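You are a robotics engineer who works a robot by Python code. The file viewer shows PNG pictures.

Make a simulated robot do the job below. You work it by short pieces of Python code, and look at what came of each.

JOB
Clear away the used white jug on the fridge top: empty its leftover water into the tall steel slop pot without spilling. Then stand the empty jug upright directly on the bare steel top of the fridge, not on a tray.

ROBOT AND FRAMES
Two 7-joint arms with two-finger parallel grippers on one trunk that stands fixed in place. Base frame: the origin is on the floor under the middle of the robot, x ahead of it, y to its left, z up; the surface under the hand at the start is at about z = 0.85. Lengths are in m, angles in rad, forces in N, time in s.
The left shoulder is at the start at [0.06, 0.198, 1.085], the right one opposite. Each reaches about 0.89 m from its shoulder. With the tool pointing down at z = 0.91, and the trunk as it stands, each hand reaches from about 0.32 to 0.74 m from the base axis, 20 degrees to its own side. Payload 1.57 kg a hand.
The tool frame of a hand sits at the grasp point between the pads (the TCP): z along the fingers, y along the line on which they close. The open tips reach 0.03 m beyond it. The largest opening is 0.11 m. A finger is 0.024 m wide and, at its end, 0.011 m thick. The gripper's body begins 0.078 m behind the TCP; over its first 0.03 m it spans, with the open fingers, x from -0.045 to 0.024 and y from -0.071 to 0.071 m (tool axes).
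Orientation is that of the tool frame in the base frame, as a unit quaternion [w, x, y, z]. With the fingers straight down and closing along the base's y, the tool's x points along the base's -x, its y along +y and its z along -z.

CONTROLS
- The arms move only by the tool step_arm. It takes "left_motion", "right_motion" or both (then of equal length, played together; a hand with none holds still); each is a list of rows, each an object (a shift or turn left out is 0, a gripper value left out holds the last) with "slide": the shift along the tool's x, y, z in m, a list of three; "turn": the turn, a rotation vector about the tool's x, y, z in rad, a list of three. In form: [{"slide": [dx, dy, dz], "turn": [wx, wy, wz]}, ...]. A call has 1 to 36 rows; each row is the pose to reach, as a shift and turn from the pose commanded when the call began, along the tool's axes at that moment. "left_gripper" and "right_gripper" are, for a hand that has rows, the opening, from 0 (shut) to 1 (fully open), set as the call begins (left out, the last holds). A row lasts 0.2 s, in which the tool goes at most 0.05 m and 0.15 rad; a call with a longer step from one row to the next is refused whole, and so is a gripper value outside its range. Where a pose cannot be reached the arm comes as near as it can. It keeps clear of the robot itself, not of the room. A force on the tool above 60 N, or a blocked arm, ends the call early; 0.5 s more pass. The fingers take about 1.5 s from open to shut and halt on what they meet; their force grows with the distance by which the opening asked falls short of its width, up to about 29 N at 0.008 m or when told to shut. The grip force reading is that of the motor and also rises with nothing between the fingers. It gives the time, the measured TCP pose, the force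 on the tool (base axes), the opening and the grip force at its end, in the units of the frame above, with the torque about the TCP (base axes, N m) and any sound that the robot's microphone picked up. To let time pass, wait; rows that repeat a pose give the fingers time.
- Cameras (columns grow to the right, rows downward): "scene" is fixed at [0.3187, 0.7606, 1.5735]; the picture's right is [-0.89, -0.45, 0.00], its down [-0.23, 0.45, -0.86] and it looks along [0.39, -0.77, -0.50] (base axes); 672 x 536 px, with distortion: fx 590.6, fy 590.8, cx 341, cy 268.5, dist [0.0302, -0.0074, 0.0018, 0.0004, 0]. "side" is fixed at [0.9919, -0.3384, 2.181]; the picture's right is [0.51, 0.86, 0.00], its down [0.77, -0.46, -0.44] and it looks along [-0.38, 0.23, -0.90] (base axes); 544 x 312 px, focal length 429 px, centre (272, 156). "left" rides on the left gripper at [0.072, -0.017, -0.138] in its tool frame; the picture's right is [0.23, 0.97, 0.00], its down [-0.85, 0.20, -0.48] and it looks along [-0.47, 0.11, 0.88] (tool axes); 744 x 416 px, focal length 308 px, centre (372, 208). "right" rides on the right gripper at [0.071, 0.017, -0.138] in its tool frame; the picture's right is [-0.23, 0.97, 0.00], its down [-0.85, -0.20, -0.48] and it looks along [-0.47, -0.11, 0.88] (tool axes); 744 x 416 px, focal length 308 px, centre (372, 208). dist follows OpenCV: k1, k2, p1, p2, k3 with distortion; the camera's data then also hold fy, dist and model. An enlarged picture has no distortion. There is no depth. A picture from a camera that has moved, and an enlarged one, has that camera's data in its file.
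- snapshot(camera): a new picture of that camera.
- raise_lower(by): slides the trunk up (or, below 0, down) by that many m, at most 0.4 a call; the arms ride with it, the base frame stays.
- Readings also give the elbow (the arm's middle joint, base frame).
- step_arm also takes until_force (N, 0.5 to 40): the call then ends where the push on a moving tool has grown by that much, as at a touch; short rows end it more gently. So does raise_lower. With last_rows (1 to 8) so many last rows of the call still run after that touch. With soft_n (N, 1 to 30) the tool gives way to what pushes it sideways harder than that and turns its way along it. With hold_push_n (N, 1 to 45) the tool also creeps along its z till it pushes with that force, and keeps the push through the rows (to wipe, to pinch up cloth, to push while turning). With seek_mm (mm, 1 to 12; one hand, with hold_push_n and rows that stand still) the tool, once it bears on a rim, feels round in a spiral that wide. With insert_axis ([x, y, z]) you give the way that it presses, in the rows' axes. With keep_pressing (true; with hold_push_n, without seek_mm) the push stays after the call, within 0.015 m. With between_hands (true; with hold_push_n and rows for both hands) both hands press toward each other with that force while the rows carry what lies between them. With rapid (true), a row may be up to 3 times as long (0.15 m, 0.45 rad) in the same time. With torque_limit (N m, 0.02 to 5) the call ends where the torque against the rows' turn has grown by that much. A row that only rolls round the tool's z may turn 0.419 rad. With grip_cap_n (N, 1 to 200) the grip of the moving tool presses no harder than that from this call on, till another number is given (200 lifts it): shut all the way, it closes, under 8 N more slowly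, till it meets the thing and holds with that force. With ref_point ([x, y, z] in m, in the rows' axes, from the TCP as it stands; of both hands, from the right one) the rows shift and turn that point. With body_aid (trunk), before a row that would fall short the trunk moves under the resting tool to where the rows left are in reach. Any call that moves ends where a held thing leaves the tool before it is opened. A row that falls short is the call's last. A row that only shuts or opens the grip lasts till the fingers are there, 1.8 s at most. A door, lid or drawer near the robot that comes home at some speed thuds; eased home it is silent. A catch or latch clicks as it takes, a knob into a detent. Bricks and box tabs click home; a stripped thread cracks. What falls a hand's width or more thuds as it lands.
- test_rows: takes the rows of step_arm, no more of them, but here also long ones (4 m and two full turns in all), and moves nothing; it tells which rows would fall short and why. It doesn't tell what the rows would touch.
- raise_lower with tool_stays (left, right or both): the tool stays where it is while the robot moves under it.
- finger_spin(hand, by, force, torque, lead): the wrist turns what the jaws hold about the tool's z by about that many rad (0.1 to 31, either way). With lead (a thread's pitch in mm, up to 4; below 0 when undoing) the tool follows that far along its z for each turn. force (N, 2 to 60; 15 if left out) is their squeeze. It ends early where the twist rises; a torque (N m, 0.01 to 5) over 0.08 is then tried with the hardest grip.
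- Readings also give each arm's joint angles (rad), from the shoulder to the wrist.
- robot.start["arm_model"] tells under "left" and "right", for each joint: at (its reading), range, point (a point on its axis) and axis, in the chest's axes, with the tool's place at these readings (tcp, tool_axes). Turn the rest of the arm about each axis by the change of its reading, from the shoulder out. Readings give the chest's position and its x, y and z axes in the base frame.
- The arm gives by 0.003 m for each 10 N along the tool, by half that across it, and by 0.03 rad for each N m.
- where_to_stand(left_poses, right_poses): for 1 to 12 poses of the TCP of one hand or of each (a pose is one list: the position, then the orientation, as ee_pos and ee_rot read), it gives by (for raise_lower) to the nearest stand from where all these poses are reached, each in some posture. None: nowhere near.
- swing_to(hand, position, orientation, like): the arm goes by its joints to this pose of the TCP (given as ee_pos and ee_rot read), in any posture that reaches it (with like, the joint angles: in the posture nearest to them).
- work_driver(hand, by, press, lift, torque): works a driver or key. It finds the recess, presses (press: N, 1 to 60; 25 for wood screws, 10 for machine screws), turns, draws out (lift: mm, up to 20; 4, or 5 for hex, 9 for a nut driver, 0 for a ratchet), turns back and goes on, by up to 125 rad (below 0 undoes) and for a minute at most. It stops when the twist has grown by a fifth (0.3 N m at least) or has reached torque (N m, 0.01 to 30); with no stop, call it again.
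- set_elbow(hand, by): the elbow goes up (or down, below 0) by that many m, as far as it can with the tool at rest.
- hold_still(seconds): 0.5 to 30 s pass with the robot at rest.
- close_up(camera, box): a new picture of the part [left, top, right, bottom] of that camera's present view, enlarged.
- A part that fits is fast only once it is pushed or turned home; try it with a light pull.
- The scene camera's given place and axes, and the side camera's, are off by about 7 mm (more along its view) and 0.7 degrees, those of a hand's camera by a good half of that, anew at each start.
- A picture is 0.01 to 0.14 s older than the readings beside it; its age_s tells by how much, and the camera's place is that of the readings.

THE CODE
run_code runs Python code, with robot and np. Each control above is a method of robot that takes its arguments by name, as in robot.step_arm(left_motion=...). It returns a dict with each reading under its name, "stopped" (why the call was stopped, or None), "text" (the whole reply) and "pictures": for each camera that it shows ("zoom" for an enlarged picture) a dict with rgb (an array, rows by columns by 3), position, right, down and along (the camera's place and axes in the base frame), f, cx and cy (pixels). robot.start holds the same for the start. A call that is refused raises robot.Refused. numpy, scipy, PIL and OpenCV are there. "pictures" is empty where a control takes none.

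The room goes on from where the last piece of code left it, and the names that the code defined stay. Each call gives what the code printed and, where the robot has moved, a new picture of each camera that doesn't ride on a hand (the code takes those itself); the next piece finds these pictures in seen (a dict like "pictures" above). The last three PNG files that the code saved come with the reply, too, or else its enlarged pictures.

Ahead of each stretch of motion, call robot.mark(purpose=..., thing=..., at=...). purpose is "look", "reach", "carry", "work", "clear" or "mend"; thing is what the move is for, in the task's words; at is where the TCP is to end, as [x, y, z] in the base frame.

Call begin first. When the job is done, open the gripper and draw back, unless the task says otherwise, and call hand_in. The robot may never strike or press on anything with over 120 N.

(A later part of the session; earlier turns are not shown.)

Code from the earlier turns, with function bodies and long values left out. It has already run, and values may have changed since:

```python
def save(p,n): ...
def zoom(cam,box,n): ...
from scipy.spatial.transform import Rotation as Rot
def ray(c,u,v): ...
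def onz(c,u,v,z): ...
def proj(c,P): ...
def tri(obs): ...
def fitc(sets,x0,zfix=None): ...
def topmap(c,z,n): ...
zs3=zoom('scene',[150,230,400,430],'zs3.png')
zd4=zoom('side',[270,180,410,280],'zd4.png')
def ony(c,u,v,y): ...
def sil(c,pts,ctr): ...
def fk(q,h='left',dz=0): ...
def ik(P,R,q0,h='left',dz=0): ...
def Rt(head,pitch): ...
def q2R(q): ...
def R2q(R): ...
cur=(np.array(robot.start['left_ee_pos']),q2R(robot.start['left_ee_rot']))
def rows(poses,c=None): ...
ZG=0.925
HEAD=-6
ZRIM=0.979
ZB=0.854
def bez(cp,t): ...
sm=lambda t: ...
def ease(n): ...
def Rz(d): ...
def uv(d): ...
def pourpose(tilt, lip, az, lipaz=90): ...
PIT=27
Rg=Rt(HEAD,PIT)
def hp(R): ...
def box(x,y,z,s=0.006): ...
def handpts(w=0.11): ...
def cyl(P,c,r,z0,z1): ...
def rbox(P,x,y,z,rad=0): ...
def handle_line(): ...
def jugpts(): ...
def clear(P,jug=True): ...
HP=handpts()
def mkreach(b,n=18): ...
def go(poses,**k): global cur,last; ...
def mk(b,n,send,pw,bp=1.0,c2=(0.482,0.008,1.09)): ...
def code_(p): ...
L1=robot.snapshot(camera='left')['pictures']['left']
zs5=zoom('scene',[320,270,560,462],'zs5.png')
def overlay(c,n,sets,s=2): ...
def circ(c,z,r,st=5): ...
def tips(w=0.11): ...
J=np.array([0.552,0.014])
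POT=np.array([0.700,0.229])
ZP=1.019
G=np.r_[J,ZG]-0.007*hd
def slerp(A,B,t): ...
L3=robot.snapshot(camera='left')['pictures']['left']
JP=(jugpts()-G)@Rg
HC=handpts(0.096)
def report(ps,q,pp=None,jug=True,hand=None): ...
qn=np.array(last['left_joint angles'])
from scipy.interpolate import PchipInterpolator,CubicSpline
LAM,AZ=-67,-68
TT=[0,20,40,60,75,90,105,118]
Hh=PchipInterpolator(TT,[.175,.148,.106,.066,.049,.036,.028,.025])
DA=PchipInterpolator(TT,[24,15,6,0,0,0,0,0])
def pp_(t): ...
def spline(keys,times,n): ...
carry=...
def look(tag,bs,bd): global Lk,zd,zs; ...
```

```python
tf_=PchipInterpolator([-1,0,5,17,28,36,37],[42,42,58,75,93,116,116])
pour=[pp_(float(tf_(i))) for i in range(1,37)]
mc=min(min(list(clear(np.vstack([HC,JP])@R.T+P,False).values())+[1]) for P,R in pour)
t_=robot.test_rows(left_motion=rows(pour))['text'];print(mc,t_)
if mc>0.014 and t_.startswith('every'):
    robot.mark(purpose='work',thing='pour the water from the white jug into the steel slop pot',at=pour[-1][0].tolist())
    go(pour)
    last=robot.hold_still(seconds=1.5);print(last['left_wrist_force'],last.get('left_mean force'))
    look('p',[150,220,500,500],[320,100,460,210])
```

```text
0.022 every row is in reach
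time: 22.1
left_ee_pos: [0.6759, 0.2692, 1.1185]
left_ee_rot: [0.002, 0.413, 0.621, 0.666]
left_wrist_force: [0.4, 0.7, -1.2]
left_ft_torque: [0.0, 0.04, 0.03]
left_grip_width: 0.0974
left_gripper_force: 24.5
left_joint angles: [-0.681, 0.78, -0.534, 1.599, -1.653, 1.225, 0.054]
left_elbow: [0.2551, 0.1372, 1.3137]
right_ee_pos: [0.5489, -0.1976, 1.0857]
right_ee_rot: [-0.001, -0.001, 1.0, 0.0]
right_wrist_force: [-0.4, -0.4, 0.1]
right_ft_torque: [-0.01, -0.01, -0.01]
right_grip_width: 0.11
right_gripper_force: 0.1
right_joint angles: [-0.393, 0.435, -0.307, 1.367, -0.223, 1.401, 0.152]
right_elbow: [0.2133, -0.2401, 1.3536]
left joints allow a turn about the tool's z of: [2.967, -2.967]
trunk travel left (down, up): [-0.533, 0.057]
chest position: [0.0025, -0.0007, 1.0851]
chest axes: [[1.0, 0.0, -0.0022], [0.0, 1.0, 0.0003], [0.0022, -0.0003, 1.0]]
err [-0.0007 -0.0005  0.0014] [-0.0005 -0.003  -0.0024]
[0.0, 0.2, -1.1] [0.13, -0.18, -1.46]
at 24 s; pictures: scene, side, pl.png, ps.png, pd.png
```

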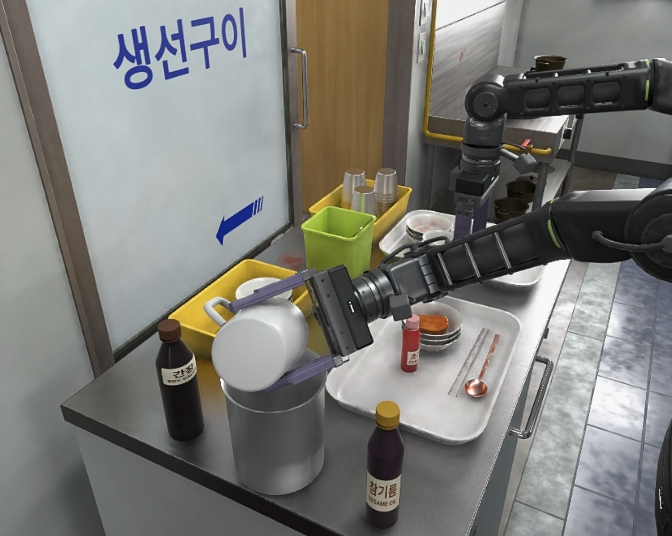

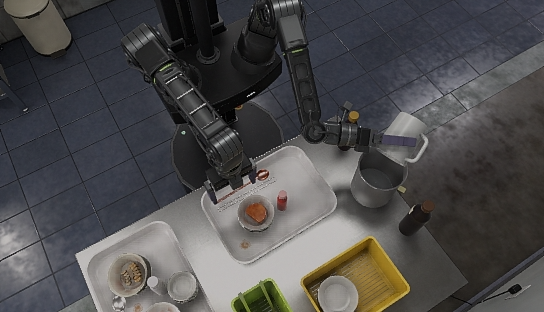

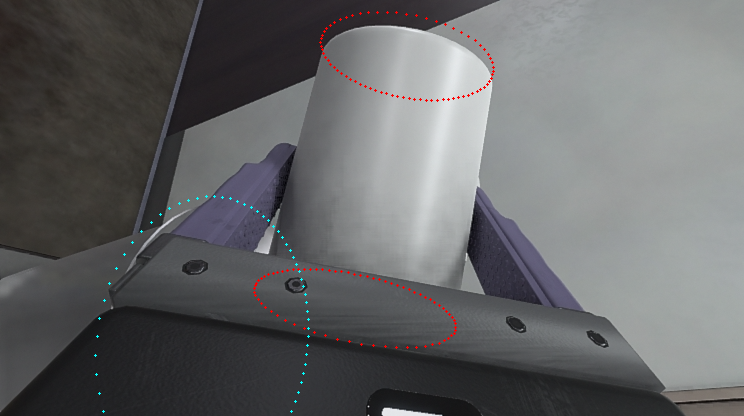

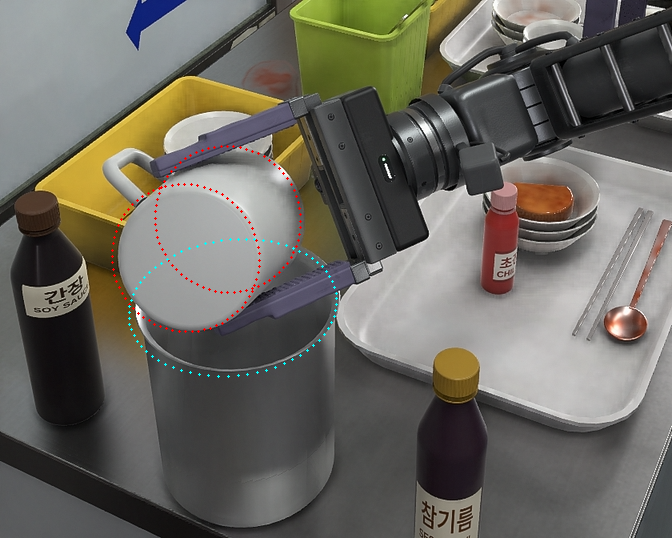

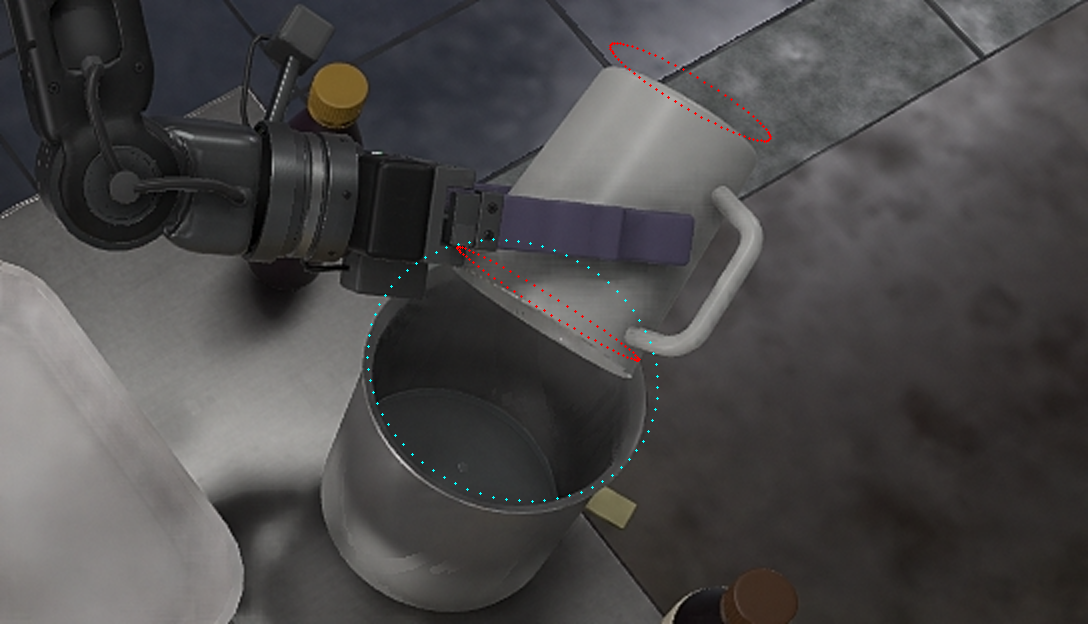

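```python
zp=zoom('side',[345,135,425,210],'zp.png')
off=np.array([-0.006,0.007,0])
print('basket side',[ (onz(zd4,u,v,0.93)+off).round(3) for u,v in [(155,304),(260,238),(358,178),(378,178),(420,232),(470,300)]])
print('basket scene',[ (onz(zs3,u,v,0.93)+[.001,.005,0]).round(3) for u,v in [(452,141),(370,222),(290,302),(255,319),(150,287),(75,260)]])
print('basket L1',tri([(L1,457,190),(zs3,272,314)]),tri([(L1,306,162),(zs3,453,137)]))
print('tray side',[(onz(zd4,u,v,0.87)+off).round(3) for u,v in [(0,258),(230,115),(255,92),(263,65),(255,40),(228,0)]])
print('tray scene',[(onz(zs5,u,v,0.87)+[.001,.005,0]).round(3) for u,v in [(195,75),(100,195),(30,285),(17,320),(40,360),(120,392)]])
best=[]
def full(P,jug):
    return clear(P,False)
for x in np.arange(.765,.79,.005):
  for y in np.arange(.045,.095,.01):
    for h in (5,10,15,20):
        R=Rt(h,PIT);P=np.array([x,y,ZG-.004])-0.007*uv(h)
        c1=clear(JP@R.T+P,False);c2=clear(HP@R.T+P,False)
        best.append((min(list(c1.values())+list(c2.values())),round(x,3),round(y,3),h,c1,c2))
best.sort(key=lambda a:-a[0])
for b in best[:8]:print(b)
```

```text
zp.png {'f': 1783.0, 'cx': -198.1, 'cy': 87.4} (312, 544, 3)
basket side [array([ 0.835, -0.139,  0.93 ]), array([ 0.835, -0.022,  0.93 ]), array([0.836, 0.091, 0.93 ]), array([0.845, 0.107, 0.93 ]), array([0.907, 0.109, 0.93 ]), array([0.98, 0.11, 0.93])]
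basket scene [array([ 0.837, -0.146,  0.93 ]), array([ 0.836, -0.023,  0.93 ]), array([0.834, 0.081, 0.93 ]), array([0.844, 0.107, 0.93 ]), array([0.927, 0.11 , 0.93 ]), array([0.993, 0.109, 0.93 ])]
basket L1 (array([0.8251, 0.1079, 0.9408]), [0.0032, 0.0032]) (array([ 0.832 , -0.1437,  0.9364]), [0.0021, 0.0021])
tray side [array([ 0.713, -0.235,  0.87 ]), array([0.708, 0.038, 0.87 ]), array([0.701, 0.074, 0.87 ]), array([0.681, 0.098, 0.87 ]), array([0.654, 0.107, 0.87 ]), array([0.602, 0.108, 0.87 ])]
tray scene [array([ 0.718, -0.249,  0.87 ]), array([ 0.717, -0.077,  0.87 ]), array([0.716, 0.03 , 0.87 ]), array([0.707, 0.064, 0.87 ]), array([0.677, 0.089, 0.87 ]), array([0.622, 0.092, 0.87 ])]
(0.015, np.float64(0.775), np.float64(0.085), 15, {'tray': 0.016, 'bask': 0.015}, {'red': 0.034, 'pot': 0.016, 'tray': 0.019, 'bask': 0.022})
(0.015, np.float64(0.775), np.float64(0.085), 20, {'tray': 0.016, 'bask': 0.015}, {'red': 0.016, 'pot': 0.019, 'tray': 0.019, 'bask': 0.017})
(0.013, np.float64(0.775), np.float64(0.075), 5, {'tray': 0.013, 'bask': 0.015}, {'pot': 0.017, 'tray': 0.019, 'bask': 0.032})
(0.013, np.float64(0.775), np.float64(0.075), 10, {'tray': 0.013, 'bask': 0.015}, {'pot': 0.022, 'tray': 0.019, 'bask': 0.027})
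(0.013, np.float64(0.775), np.float64(0.075), 15, {'tray': 0.013, 'bask': 0.015}, {'red': 0.024, 'pot': 0.026, 'tray': 0.019, 'bask': 0.022})
(0.012, np.float64(0.775), np.float64(0.085), 10, {'tray': 0.016, 'bask': 0.015}, {'pot': 0.012, 'tray': 0.019, 'bask': 0.027})
(0.011, np.float64(0.77), np.float64(0.085), 10, {'tray': 0.011, 'bask': 0.02}, {'pot': 0.012, 'tray': 0.019, 'bask': 0.032})
(0.011, np.float64(0.77), np.float64(0.085), 15, {'tray': 0.011, 'bask': 0.02}, {'red': 0.035, 'pot': 0.015, 'tray': 0.019, 'bask': 0.027})
at 24 s; pictures: zp.png
```

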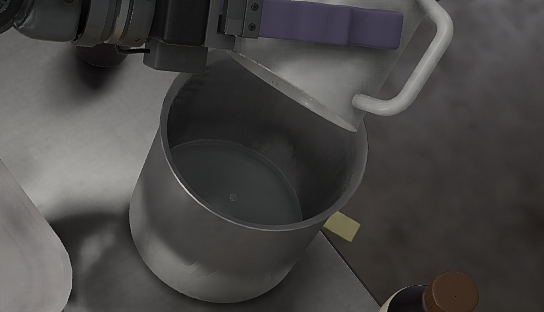

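```python
last=robot.hold_still(seconds=1.5);print(last['time'],last.get('left_mean force'))
zp=zoom('side',[345,135,425,210],'zp.png')
PH=13;PJ=np.array([0.773,0.078]);Rp=Rt(PH,PIT);PL=np.r_[PJ,ZG-.004]-0.007*uv(PH)
back=spline([cur,pp_(90),pp_(60),(np.array([.662,.275,1.135]),pp_(30)[1]),(np.array([.715,.18,1.135]),slerp(Rt(22,PIT),pp_(30)[1],0.2)),(np.r_[PL[:2]+[-.004,.004],1.105],Rt(PH+1,PIT)),(PL+[0,-.004,.10],Rp),(PL+[0,0,.035],Rp)],[0,1.0,1.85,2.75,3.7,4.9,5.9,7.0],35)
qn=np.array(last['left_joint angles'])
report(back,qn);print(robot.test_rows(left_motion=rows(back+[(PL,Rp)]))['text'])
```

```text
25.1 [-0.3, 0.06, -1.39]
zp.png {'f': 1783.0, 'cx': -198.1, 'cy': 87.4} (312, 544, 3)
[0.676 0.272 1.117] [56.  8.] tilt 114 [-0.67  0.78 -0.53  1.59 -1.64  1.21  0.06] 0.0 d 0.002 0.030 H {'pot': 0.025} J {'pot': 0.026}
[0.674 0.277 1.115] [56. 10.] tilt 110 [-0.66  0.74 -0.52  1.61 -1.63  1.18  0.1 ] 0.0 d 0.006 0.079 H {'pot': 0.027} J {'pot': 0.026}
[0.671 0.284 1.113] [55. 13.] tilt 103 [-0.65  0.69 -0.51  1.63 -1.61  1.13  0.16] 0.0 d 0.008 0.109 H {'pot': 0.03} J {'pot': 0.028}
[0.668 0.291 1.111] [53. 17.] tilt 97 [-0.63  0.63 -0.5   1.66 -1.59  1.07  0.22] 0.0 d 0.008 0.121 H {'pot': 0.026} J {'pot': 0.032}
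[0.666 0.297 1.11 ] [51. 20.] tilt 90 [-0.62  0.58 -0.49  1.69 -1.58  1.02  0.27] 0.0 d 0.007 0.114 H {'pot': 0.024} J {}
[0.663 0.303 1.108] [49. 24.] tilt 83 [-0.6   0.53 -0.48  1.71 -1.56  0.96  0.32] 0.0 d 0.006 0.114 H {'pot': 0.023} J {}
[0.661 0.308 1.107] [46. 27.] tilt 76 [-0.58  0.47 -0.48  1.74 -1.53  0.89  0.37] 0.0 d 0.006 0.125 H {'pot': 0.022} J {}
[0.659 0.313 1.106] [42. 30.] tilt 69 [-0.55  0.42 -0.47  1.76 -1.51  0.81  0.42] 0.0 d 0.005 0.129 H {'pot': 0.023} J {}
[0.658 0.316 1.105] [38. 32.] tilt 62 [-0.53  0.37 -0.47  1.79 -1.5   0.73  0.48] 0.0 d 0.003 0.126 H {'pot': 0.022} J {}
[0.658 0.314 1.108] [34. 33.] tilt 55 [-0.52  0.34 -0.47  1.8  -1.48  0.68  0.55] 0.0 d 0.003 0.121 H {'pot': 0.024} J {'pot': 0.034}
[0.659 0.307 1.115] [32. 34.] tilt 48 [-0.52  0.31 -0.46  1.79 -1.43  0.65  0.61] 0.0 d 0.010 0.127 H {'pot': 0.034} J {'pot': 0.032}
[0.66  0.297 1.125] [30. 35.] tilt 41 [-0.52  0.3  -0.44  1.78 -1.37  0.65  0.67] 0.0 d 0.014 0.130 H {} J {'pot': 0.026}
[0.661 0.284 1.133] [28. 35.] tilt 34 [-0.54  0.29 -0.43  1.76 -1.33  0.66  0.76] 0.0 d 0.015 0.124 H {} J {'pot': 0.029}
[0.663 0.272 1.135] [27. 34.] tilt 29 [-0.55  0.29 -0.43  1.77 -1.34  0.65  0.89] 0.0 d 0.013 0.111 H {} J {'pot': 0.031}
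[0.67  0.255 1.135] [25. 33.] tilt 22 [-0.58  0.32 -0.43  1.76 -1.38  0.64  1.06] 0.0 d 0.018 0.117 H {} J {'pot': 0.032}
[0.682 0.234 1.135] [25. 31.] tilt 16 [-0.6   0.37 -0.43  1.73 -1.42  0.64  1.24] 0.0 d 0.024 0.119 H {} J {'pot': 0.035}
[0.696 0.211 1.135] [24. 30.] tilt 11 [-0.62  0.43 -0.43  1.69 -1.45  0.65  1.4 ] 0.0 d 0.027 0.103 H {} J {}
[0.71  0.19  1.135] [23. 29.] tilt 7 [-0.63  0.49 -0.42  1.63 -1.44  0.65  1.49] 0.0 d 0.025 0.071 H {} J {}
[0.72  0.171 1.135] [22. 29.] tilt 5 [-0.63  0.53 -0.4   1.59 -1.42  0.65  1.5 ] 0.0 d 0.022 0.036 H {} J {}
[0.73  0.15  1.133] [20. 29.] tilt 4 [-0.63  0.58 -0.39  1.54 -1.41  0.64  1.52] 0.0 d 0.023 0.032 H {} J {}
[0.74  0.129 1.128] [18. 28.] tilt 2 [-0.63  0.62 -0.37  1.5  -1.41  0.62  1.54] 0.0 d 0.024 0.030 H {} J {}
[0.749 0.109 1.123] [16. 28.] tilt 1 [-0.63  0.67 -0.36  1.46 -1.41  0.61  1.57] 0.0 d 0.022 0.027 H {} J {'pot': 0.035}
[0.756 0.093 1.116] [15. 27.] tilt 1 [-0.63  0.71 -0.36  1.42 -1.42  0.59  1.59] 0.0 d 0.019 0.022 H {} J {}
[0.761 0.083 1.109] [14. 27.] tilt 0 [-0.63  0.74 -0.36  1.41 -1.43  0.58  1.62] 0.0 d 0.014 0.015 H {} J {}
[0.763 0.079 1.1  ] [14. 27.] tilt 0 [-0.64  0.76 -0.37  1.41 -1.45  0.57  1.65] 0.0 d 0.010 0.006 H {} J {}
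[0.764 0.077 1.085] [14. 27.] tilt 0 [-0.64  0.78 -0.38  1.42 -1.49  0.55  1.71] 0.0 d 0.015 0.005 H {} J {}
[0.765 0.075 1.067] [13. 27.] tilt 0 [-0.64  0.81 -0.4   1.43 -1.54  0.53  1.79] 0.0 d 0.019 0.004 H {} J {}
[0.766 0.073 1.047] [13. 27.] tilt 0 [-0.64  0.85 -0.41  1.44 -1.6   0.52  1.87] 0.0 d 0.020 0.003 H {'pot': 0.033} J {}
[0.766 0.073 1.029] [13. 27.] tilt 0 [-0.64  0.88 -0.42  1.45 -1.66  0.51  1.95] 0.0 d 0.018 0.002 H {'pot': 0.028} J {'bask': 0.034}
[0.766 0.073 1.014] [13. 27.] tilt 0 [-0.64  0.9  -0.43  1.46 -1.71  0.5   2.02] 0.0 d 0.015 0.000 H {'pot': 0.027} J {'bask': 0.024}
[0.766 0.073 0.998] [13. 27.] tilt 0 [-0.63  0.93 -0.44  1.47 -1.76  0.5   2.09] 0.0 d 0.016 0.000 H {'red': 0.034, 'pot': 0.027} J {'bask': 0.021}
[0.766 0.074 0.983] [13. 27.] tilt 0 [-0.62  0.96 -0.44  1.47 -1.82  0.5   2.15] 0.0 d 0.016 0.000 H {'red': 0.032, 'pot': 0.026} J {'bask': 0.02}
[0.766 0.075 0.969] [13. 27.] tilt 0 [-0.61  0.98 -0.44  1.47 -1.86  0.5   2.21] 0.0 d 0.014 0.000 H {'red': 0.033, 'pot': 0.023} J {'tray': 0.029, 'bask': 0.019}
[0.766 0.076 0.96 ] [13. 27.] tilt 0 [-0.61  1.   -0.44  1.47 -1.89  0.5   2.25] 0.0 d 0.010 0.000 H {'red': 0.034, 'pot': 0.021} J {'tray': 0.021, 'bask': 0.019}
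[0.766 0.076 0.956] [13. 27.] tilt 0 [-0.6   1.   -0.44  1.47 -1.91  0.51  2.26] 0.0 d 0.004 0.000 H {'red': 0.034, 'pot': 0.02, 'bask': 0.035} J {'tray': 0.018, 'bask': 0.018}
every row is in reach
at 25 s; pictures: scene, side, zp.png
```

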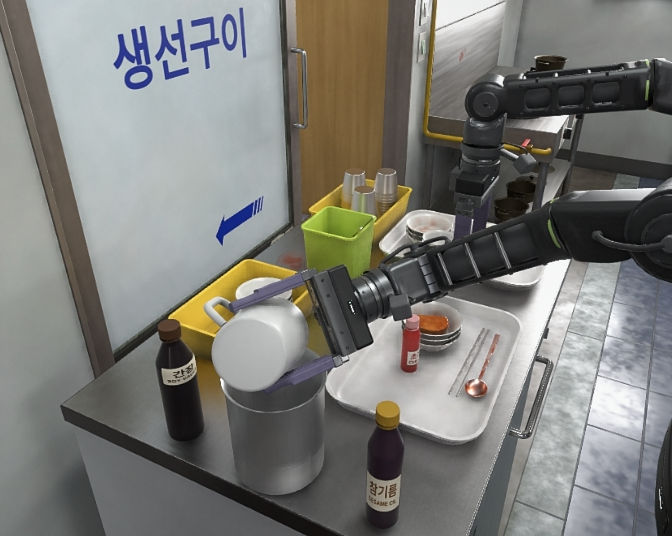

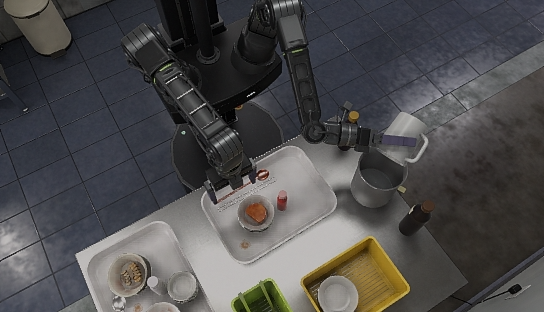

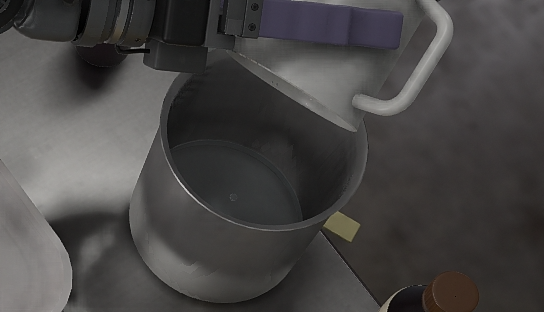

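```python
robot.mark(purpose='carry',thing='empty white jug to the bare steel top',at=PL.tolist())
go(back)
look('q',[200,230,480,454],[285,160,425,260])
```

```text
time: 33.1
left_ee_pos: [0.7653, 0.0753, 0.9584]
left_ee_rot: [0.519, -0.098, 0.847, 0.058]
left_wrist_force: [0.0, 0.0, -1.3]
left_ft_torque: [0.01, -0.01, 0.01]
left_grip_width: 0.0973
left_gripper_force: 24.0
left_joint angles: [-0.634, 0.995, -0.469, 1.491, -1.895, 0.494, 2.278]
left_elbow: [0.2917, 0.103, 1.2714]
right_ee_pos: [0.5484, -0.1986, 1.0847]
right_ee_rot: [-0.001, -0.001, 1.0, 0.0]
right_wrist_force: [0.3, 0.4, 0.0]
right_ft_torque: [-0.01, -0.01, -0.02]
right_grip_width: 0.11
right_gripper_force: 0.2
right_joint angles: [-0.393, 0.435, -0.307, 1.367, -0.223, 1.401, 0.152]
right_elbow: [0.2133, -0.2401, 1.3536]
left joints allow a turn about the tool's z of: [6.283, -0.873]
trunk travel left (down, up): [-0.533, 0.057]
chest position: [0.0028, -0.0004, 1.0851]
chest axes: [[1.0, 0.0, -0.0024], [0.0, 1.0, 0.0005], [0.0024, -0.0005, 1.0]]
err [-0.0009 -0.0011  0.0024] [-0.0035 -0.0003  0.0014]
at 33 s; pictures: scene, side, ql.png, qs.png, qd.png
```

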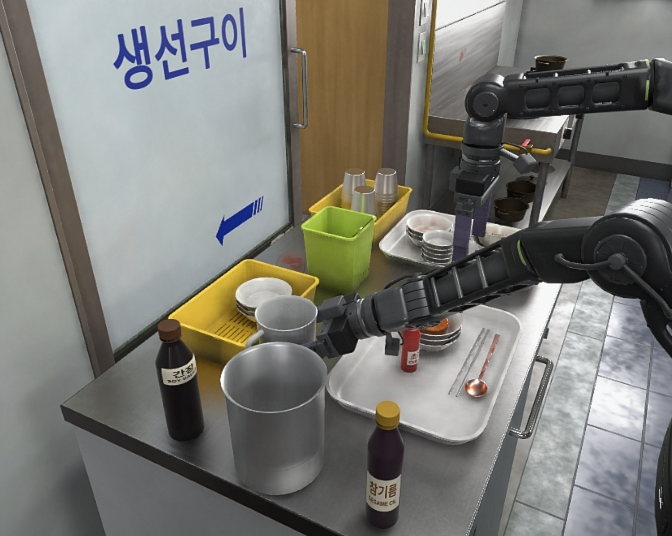

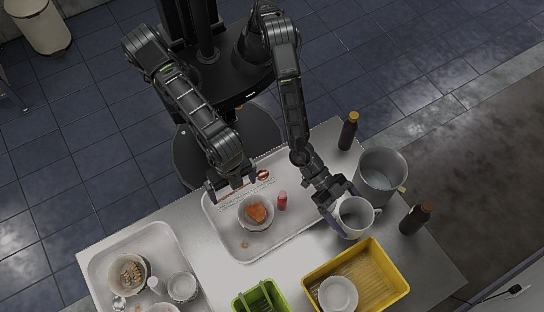

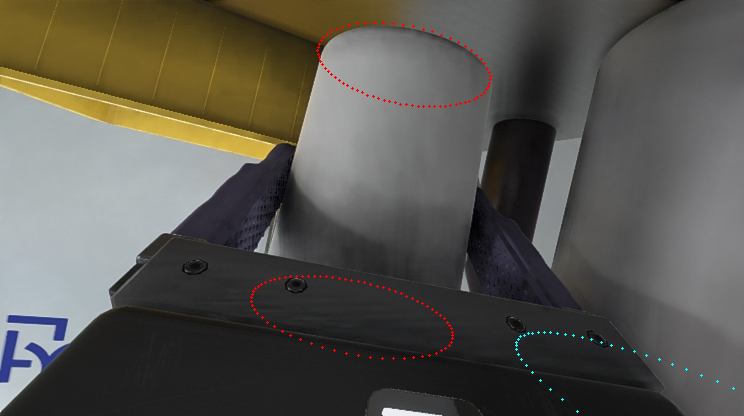

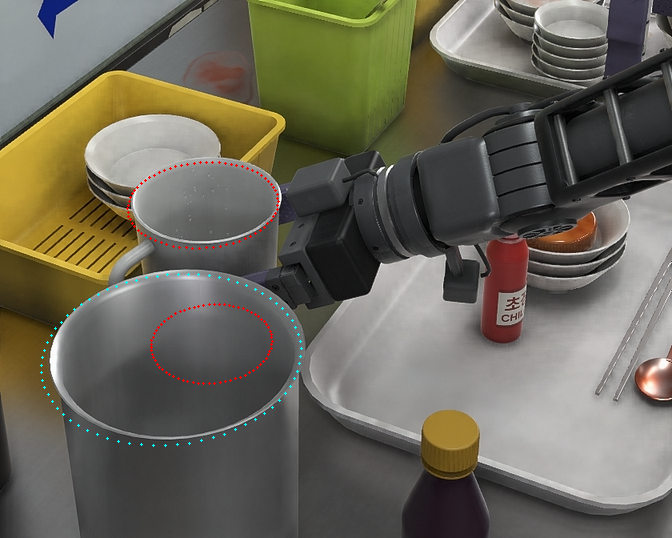

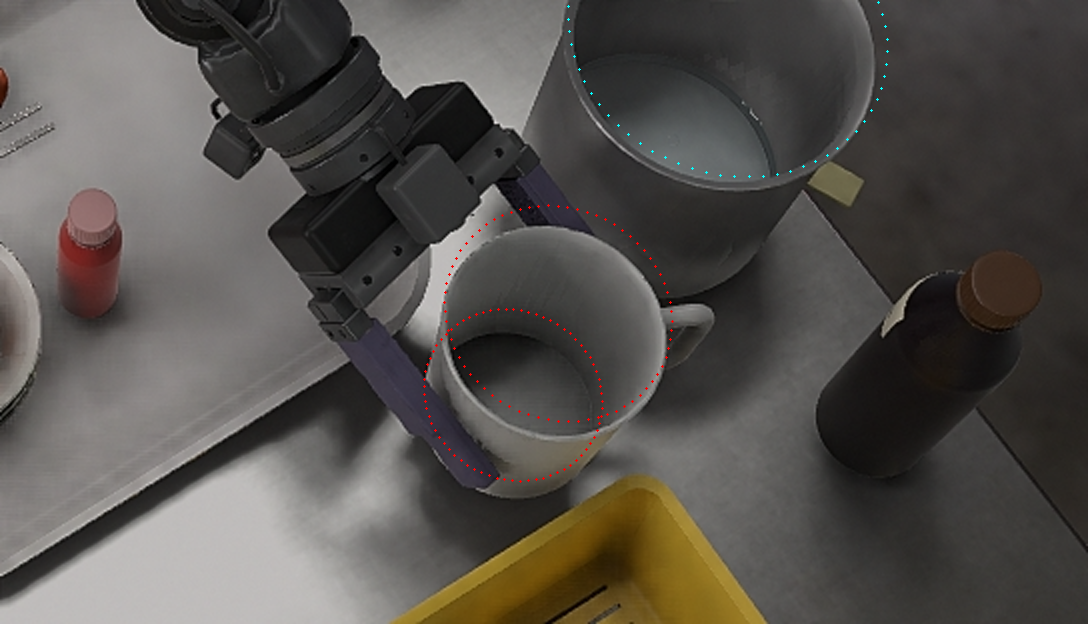

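```python
robot.mark(purpose='carry',thing='empty white jug onto the bare steel top',at=PL.tolist())
dn=[(PL+[0,0,d],Rp) for d in (.030,.025,.020,.015,.011,.008,.005,.003,.0015,0,-.0015,-.003,-.0045,-.006,-.0075,-.009)]
go(dn,until_force=3.0)
look('r',[200,230,480,454],[285,160,425,260])
```

```text
time: 36.0
left_ee_pos: [0.7653, 0.0754, 0.923]
left_ee_rot: [0.518, -0.098, 0.848, 0.058]
left_wrist_force: [0.0, 0.4, -0.4]
left_ft_torque: [0.03, 0.07, -0.02]
left_grip_width: 0.0973
left_gripper_force: 24.1
left_joint angles: [-0.6, 1.061, -0.449, 1.484, -1.998, 0.52, 2.398]
left_elbow: [0.3055, 0.1022, 1.2502]
right_ee_pos: [0.5484, -0.1985, 1.0847]
right_ee_rot: [-0.001, -0.001, 1.0, 0.0]
right_wrist_force: [-0.5, 0.1, -0.5]
right_ft_torque: [0.02, -0.04, -0.01]
right_grip_width: 0.11
right_gripper_force: 0.1
right_joint angles: [-0.393, 0.435, -0.307, 1.367, -0.223, 1.401, 0.152]
right_elbow: [0.211, -0.2436, 1.3506]
left joints allow a turn about the tool's z of: [6.283, -1.571]
trunk travel left (down, up): [-0.533, 0.057]
chest position: [0.0027, -0.0004, 1.0851]
chest axes: [[1.0, 0.0, -0.0023], [0.0, 1.0, 0.0005], [0.0023, -0.0005, 1.0]]
stopped in row 12 (left hand): the force on the tool changed by as much as was asked; the commanded pose now lies on the row's line, as far along as the tool got
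err [-0.0009 -0.001   0.011 ] [-0.0038  0.0024  0.0013]
at 36 s; pictures: scene, side, rl.png, rs.png, rd.png
```

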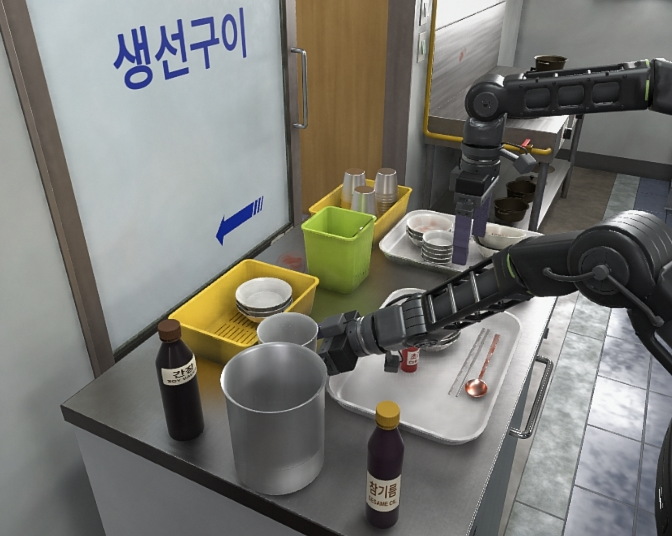

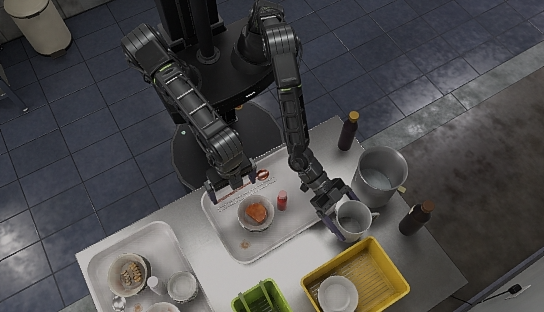

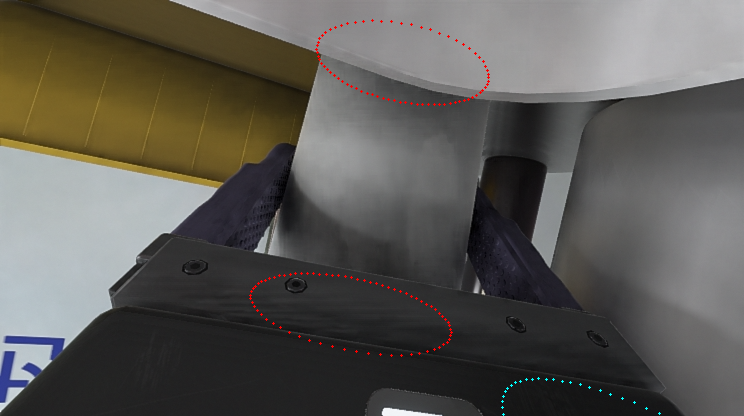

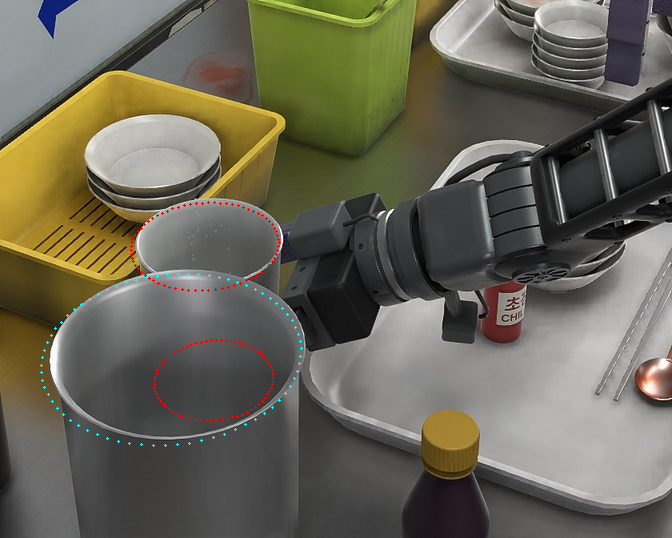

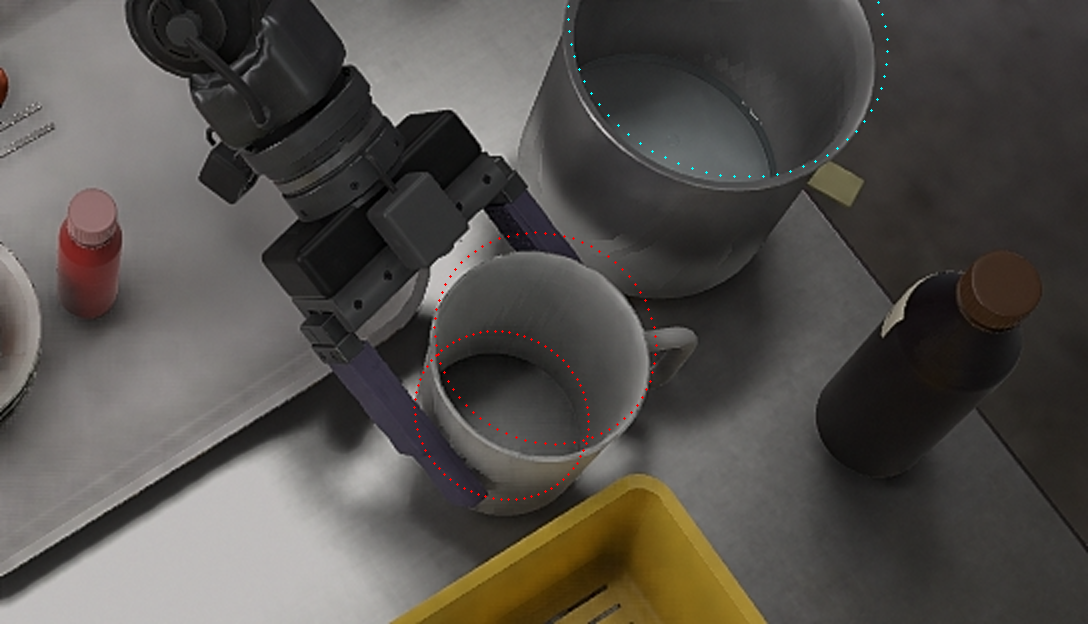

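```python
cur=(PL.copy(),Rp)
J=PJ-0.001;HAZ=53+PH-HEAD;ZB=.85;ZRIM=.976
u=uv(PH)
ret=[(bez([PL,PL-0.06*u+[0,0,.012],PL-0.11*u+[0,0,.07],PL-0.16*u+[0,0.01,.17]],t),Rp) for t in ease(11)]
cl=[clear(HP@R.T+P) for P,R in ret];print(cl)
t_=robot.test_rows(left_motion=rows(ret))['text'];print(t_)
if t_.startswith('every') and min(min(list(c.values())+[1]) for c in cl)>0.004:
    robot.mark(purpose='clear',thing='white jug',at=ret[-1][0].tolist())
    go([cur],left_gripper=1.0)
    if last['left_grip_width']>0.108: go(ret)
    Lk=robot.snapshot(camera='left')['pictures']['left'];save(Lk,'fl.png')
    zoom('scene',[130,240,500,536],'fs.png');zoom('side',[285,150,435,255],'fd.png')
```

```text
[{'red': 0.034, 'pot': 0.021, 'tray': 0.021, 'jug': 0.006, 'hdl': 0.018}, {'red': 0.027, 'pot': 0.021, 'tray': 0.026, 'jug': 0.006, 'hdl': 0.032}, {'red': 0.019, 'pot': 0.021, 'tray': 0.034, 'jug': 0.007}, {'red': 0.02, 'pot': 0.023, 'jug': 0.013}, {'red': 0.025, 'pot': 0.026, 'jug': 0.022}, {'red': 0.035, 'pot': 0.029, 'jug': 0.033}, {'pot': 0.034}, {}, {}, {}, {}]
every row is in reach
time: 36.9
left_ee_pos: [0.7655, 0.0753, 0.9231]
left_ee_rot: [0.518, -0.098, 0.848, 0.06]
left_wrist_force: [-0.3, 0.1, 0.4]
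left_mean force: [0.29, 0.26, -0.21]
left_ft_torque: [0.01, -0.02, 0.01]
left_grip_width: 0.1099
left_gripper_force: 0.1
left_joint angles: [-0.599, 1.061, -0.449, 1.48, -1.995, 0.518, 2.393]
left_elbow: [0.3069, 0.105, 1.2489]
right_ee_pos: [0.5483, -0.1986, 1.0847]
right_ee_rot: [-0.001, -0.001, 1.0, 0.0]
right_wrist_force: [1.0, -1.0, -0.3]
right_mean force: [0.02, -0.43, -0.01]
right_ft_torque: [0.02, 0.03, 0.02]
right_grip_width: 0.11
right_gripper_force: 0.1
right_joint angles: [-0.393, 0.435, -0.307, 1.367, -0.223, 1.401, 0.152]
right_elbow: [0.211, -0.2436, 1.3506]
left joints allow a turn about the tool's z of: [6.283, -1.571]
trunk travel left (down, up): [-0.533, 0.057]
chest position: [0.0026, -0.0004, 1.0851]
chest axes: [[1.0, 0.0, -0.0023], [0.0, 1.0, 0.0005], [0.0023, -0.0005, 1.0]]
err [-0.0007 -0.0011  0.0021] [-0.0004  0.0028  0.0034]
time: 39.5
left_ee_pos: [0.6091, 0.0482, 1.0932]
left_ee_rot: [0.518, -0.097, 0.848, 0.058]
left_wrist_force: [-0.6, -0.8, -0.1]
left_ft_torque: [0.01, -0.01, 0.02]
left_grip_width: 0.1099
left_gripper_force: 0.1
left_joint angles: [-0.958, 0.435, -0.419, 1.998, -1.676, 0.764, 2.018]
left_elbow: [0.1641, 0.1764, 1.3762]
right_ee_pos: [0.5484, -0.1985, 1.0847]
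right_ee_rot: [-0.001, -0.001, 1.0, 0.0]
right_wrist_force: [0.0, 0.2, -0.4]
right_ft_torque: [0.0, 0.0, 0.01]
right_grip_width: 0.11
right_gripper_force: 0.0
right_joint angles: [-0.391, 0.438, -0.307, 1.363, -0.222, 1.403, 0.15]
right_elbow: [0.2142, -0.2401, 1.3526]
left joints allow a turn about the tool's z of: [5.061, -0.873]
trunk travel left (down, up): [-0.533, 0.057]
chest position: [0.002, 0.0006, 1.0841]
chest axes: [[1.0, 0.0, -0.0017], [0.0, 1.0, 0.0004], [0.0017, -0.0004, 1.0]]
err [-0.0012 -0.0022  0.0022] [-0.0028  0.0025 -0.0004]
fs.png {'f': 1075.7, 'cx': 383.0, 'cy': 53.2} (538, 672, 3)
fd.png {'f': 1273.6, 'cx': 10.5, 'cy': 17.8} (312, 544, 3)
at 39 s; pictures: scene, side, fl.png, fs.png, fd.png
```

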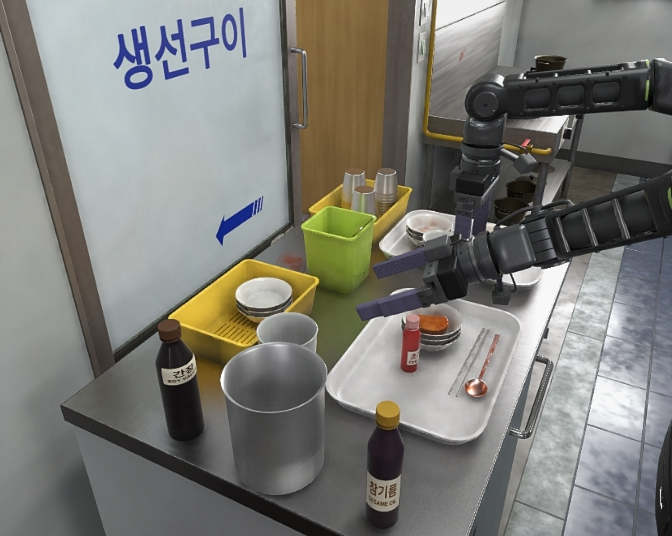

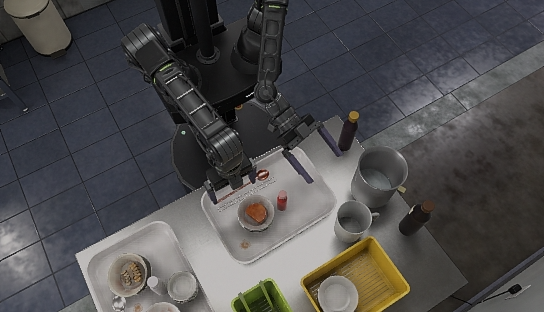

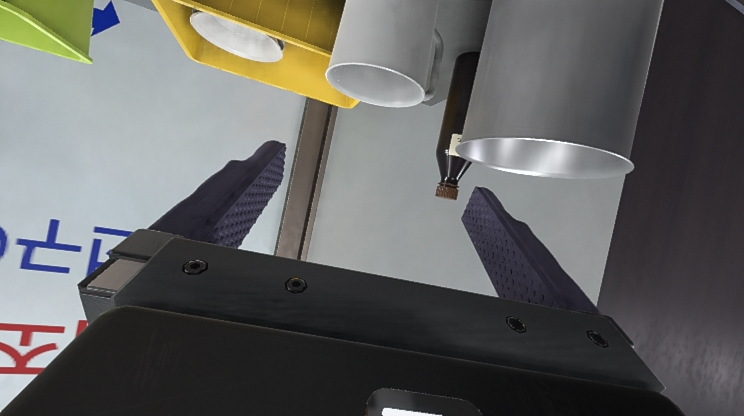

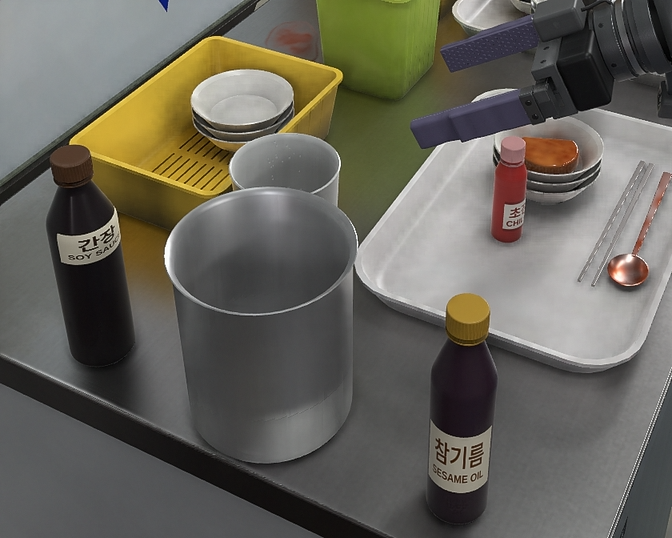

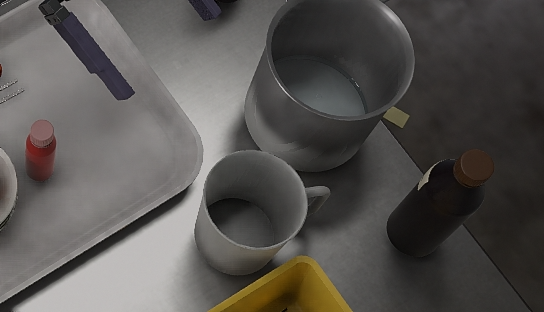

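Request:
hand_in()

```text
Handed in.
```

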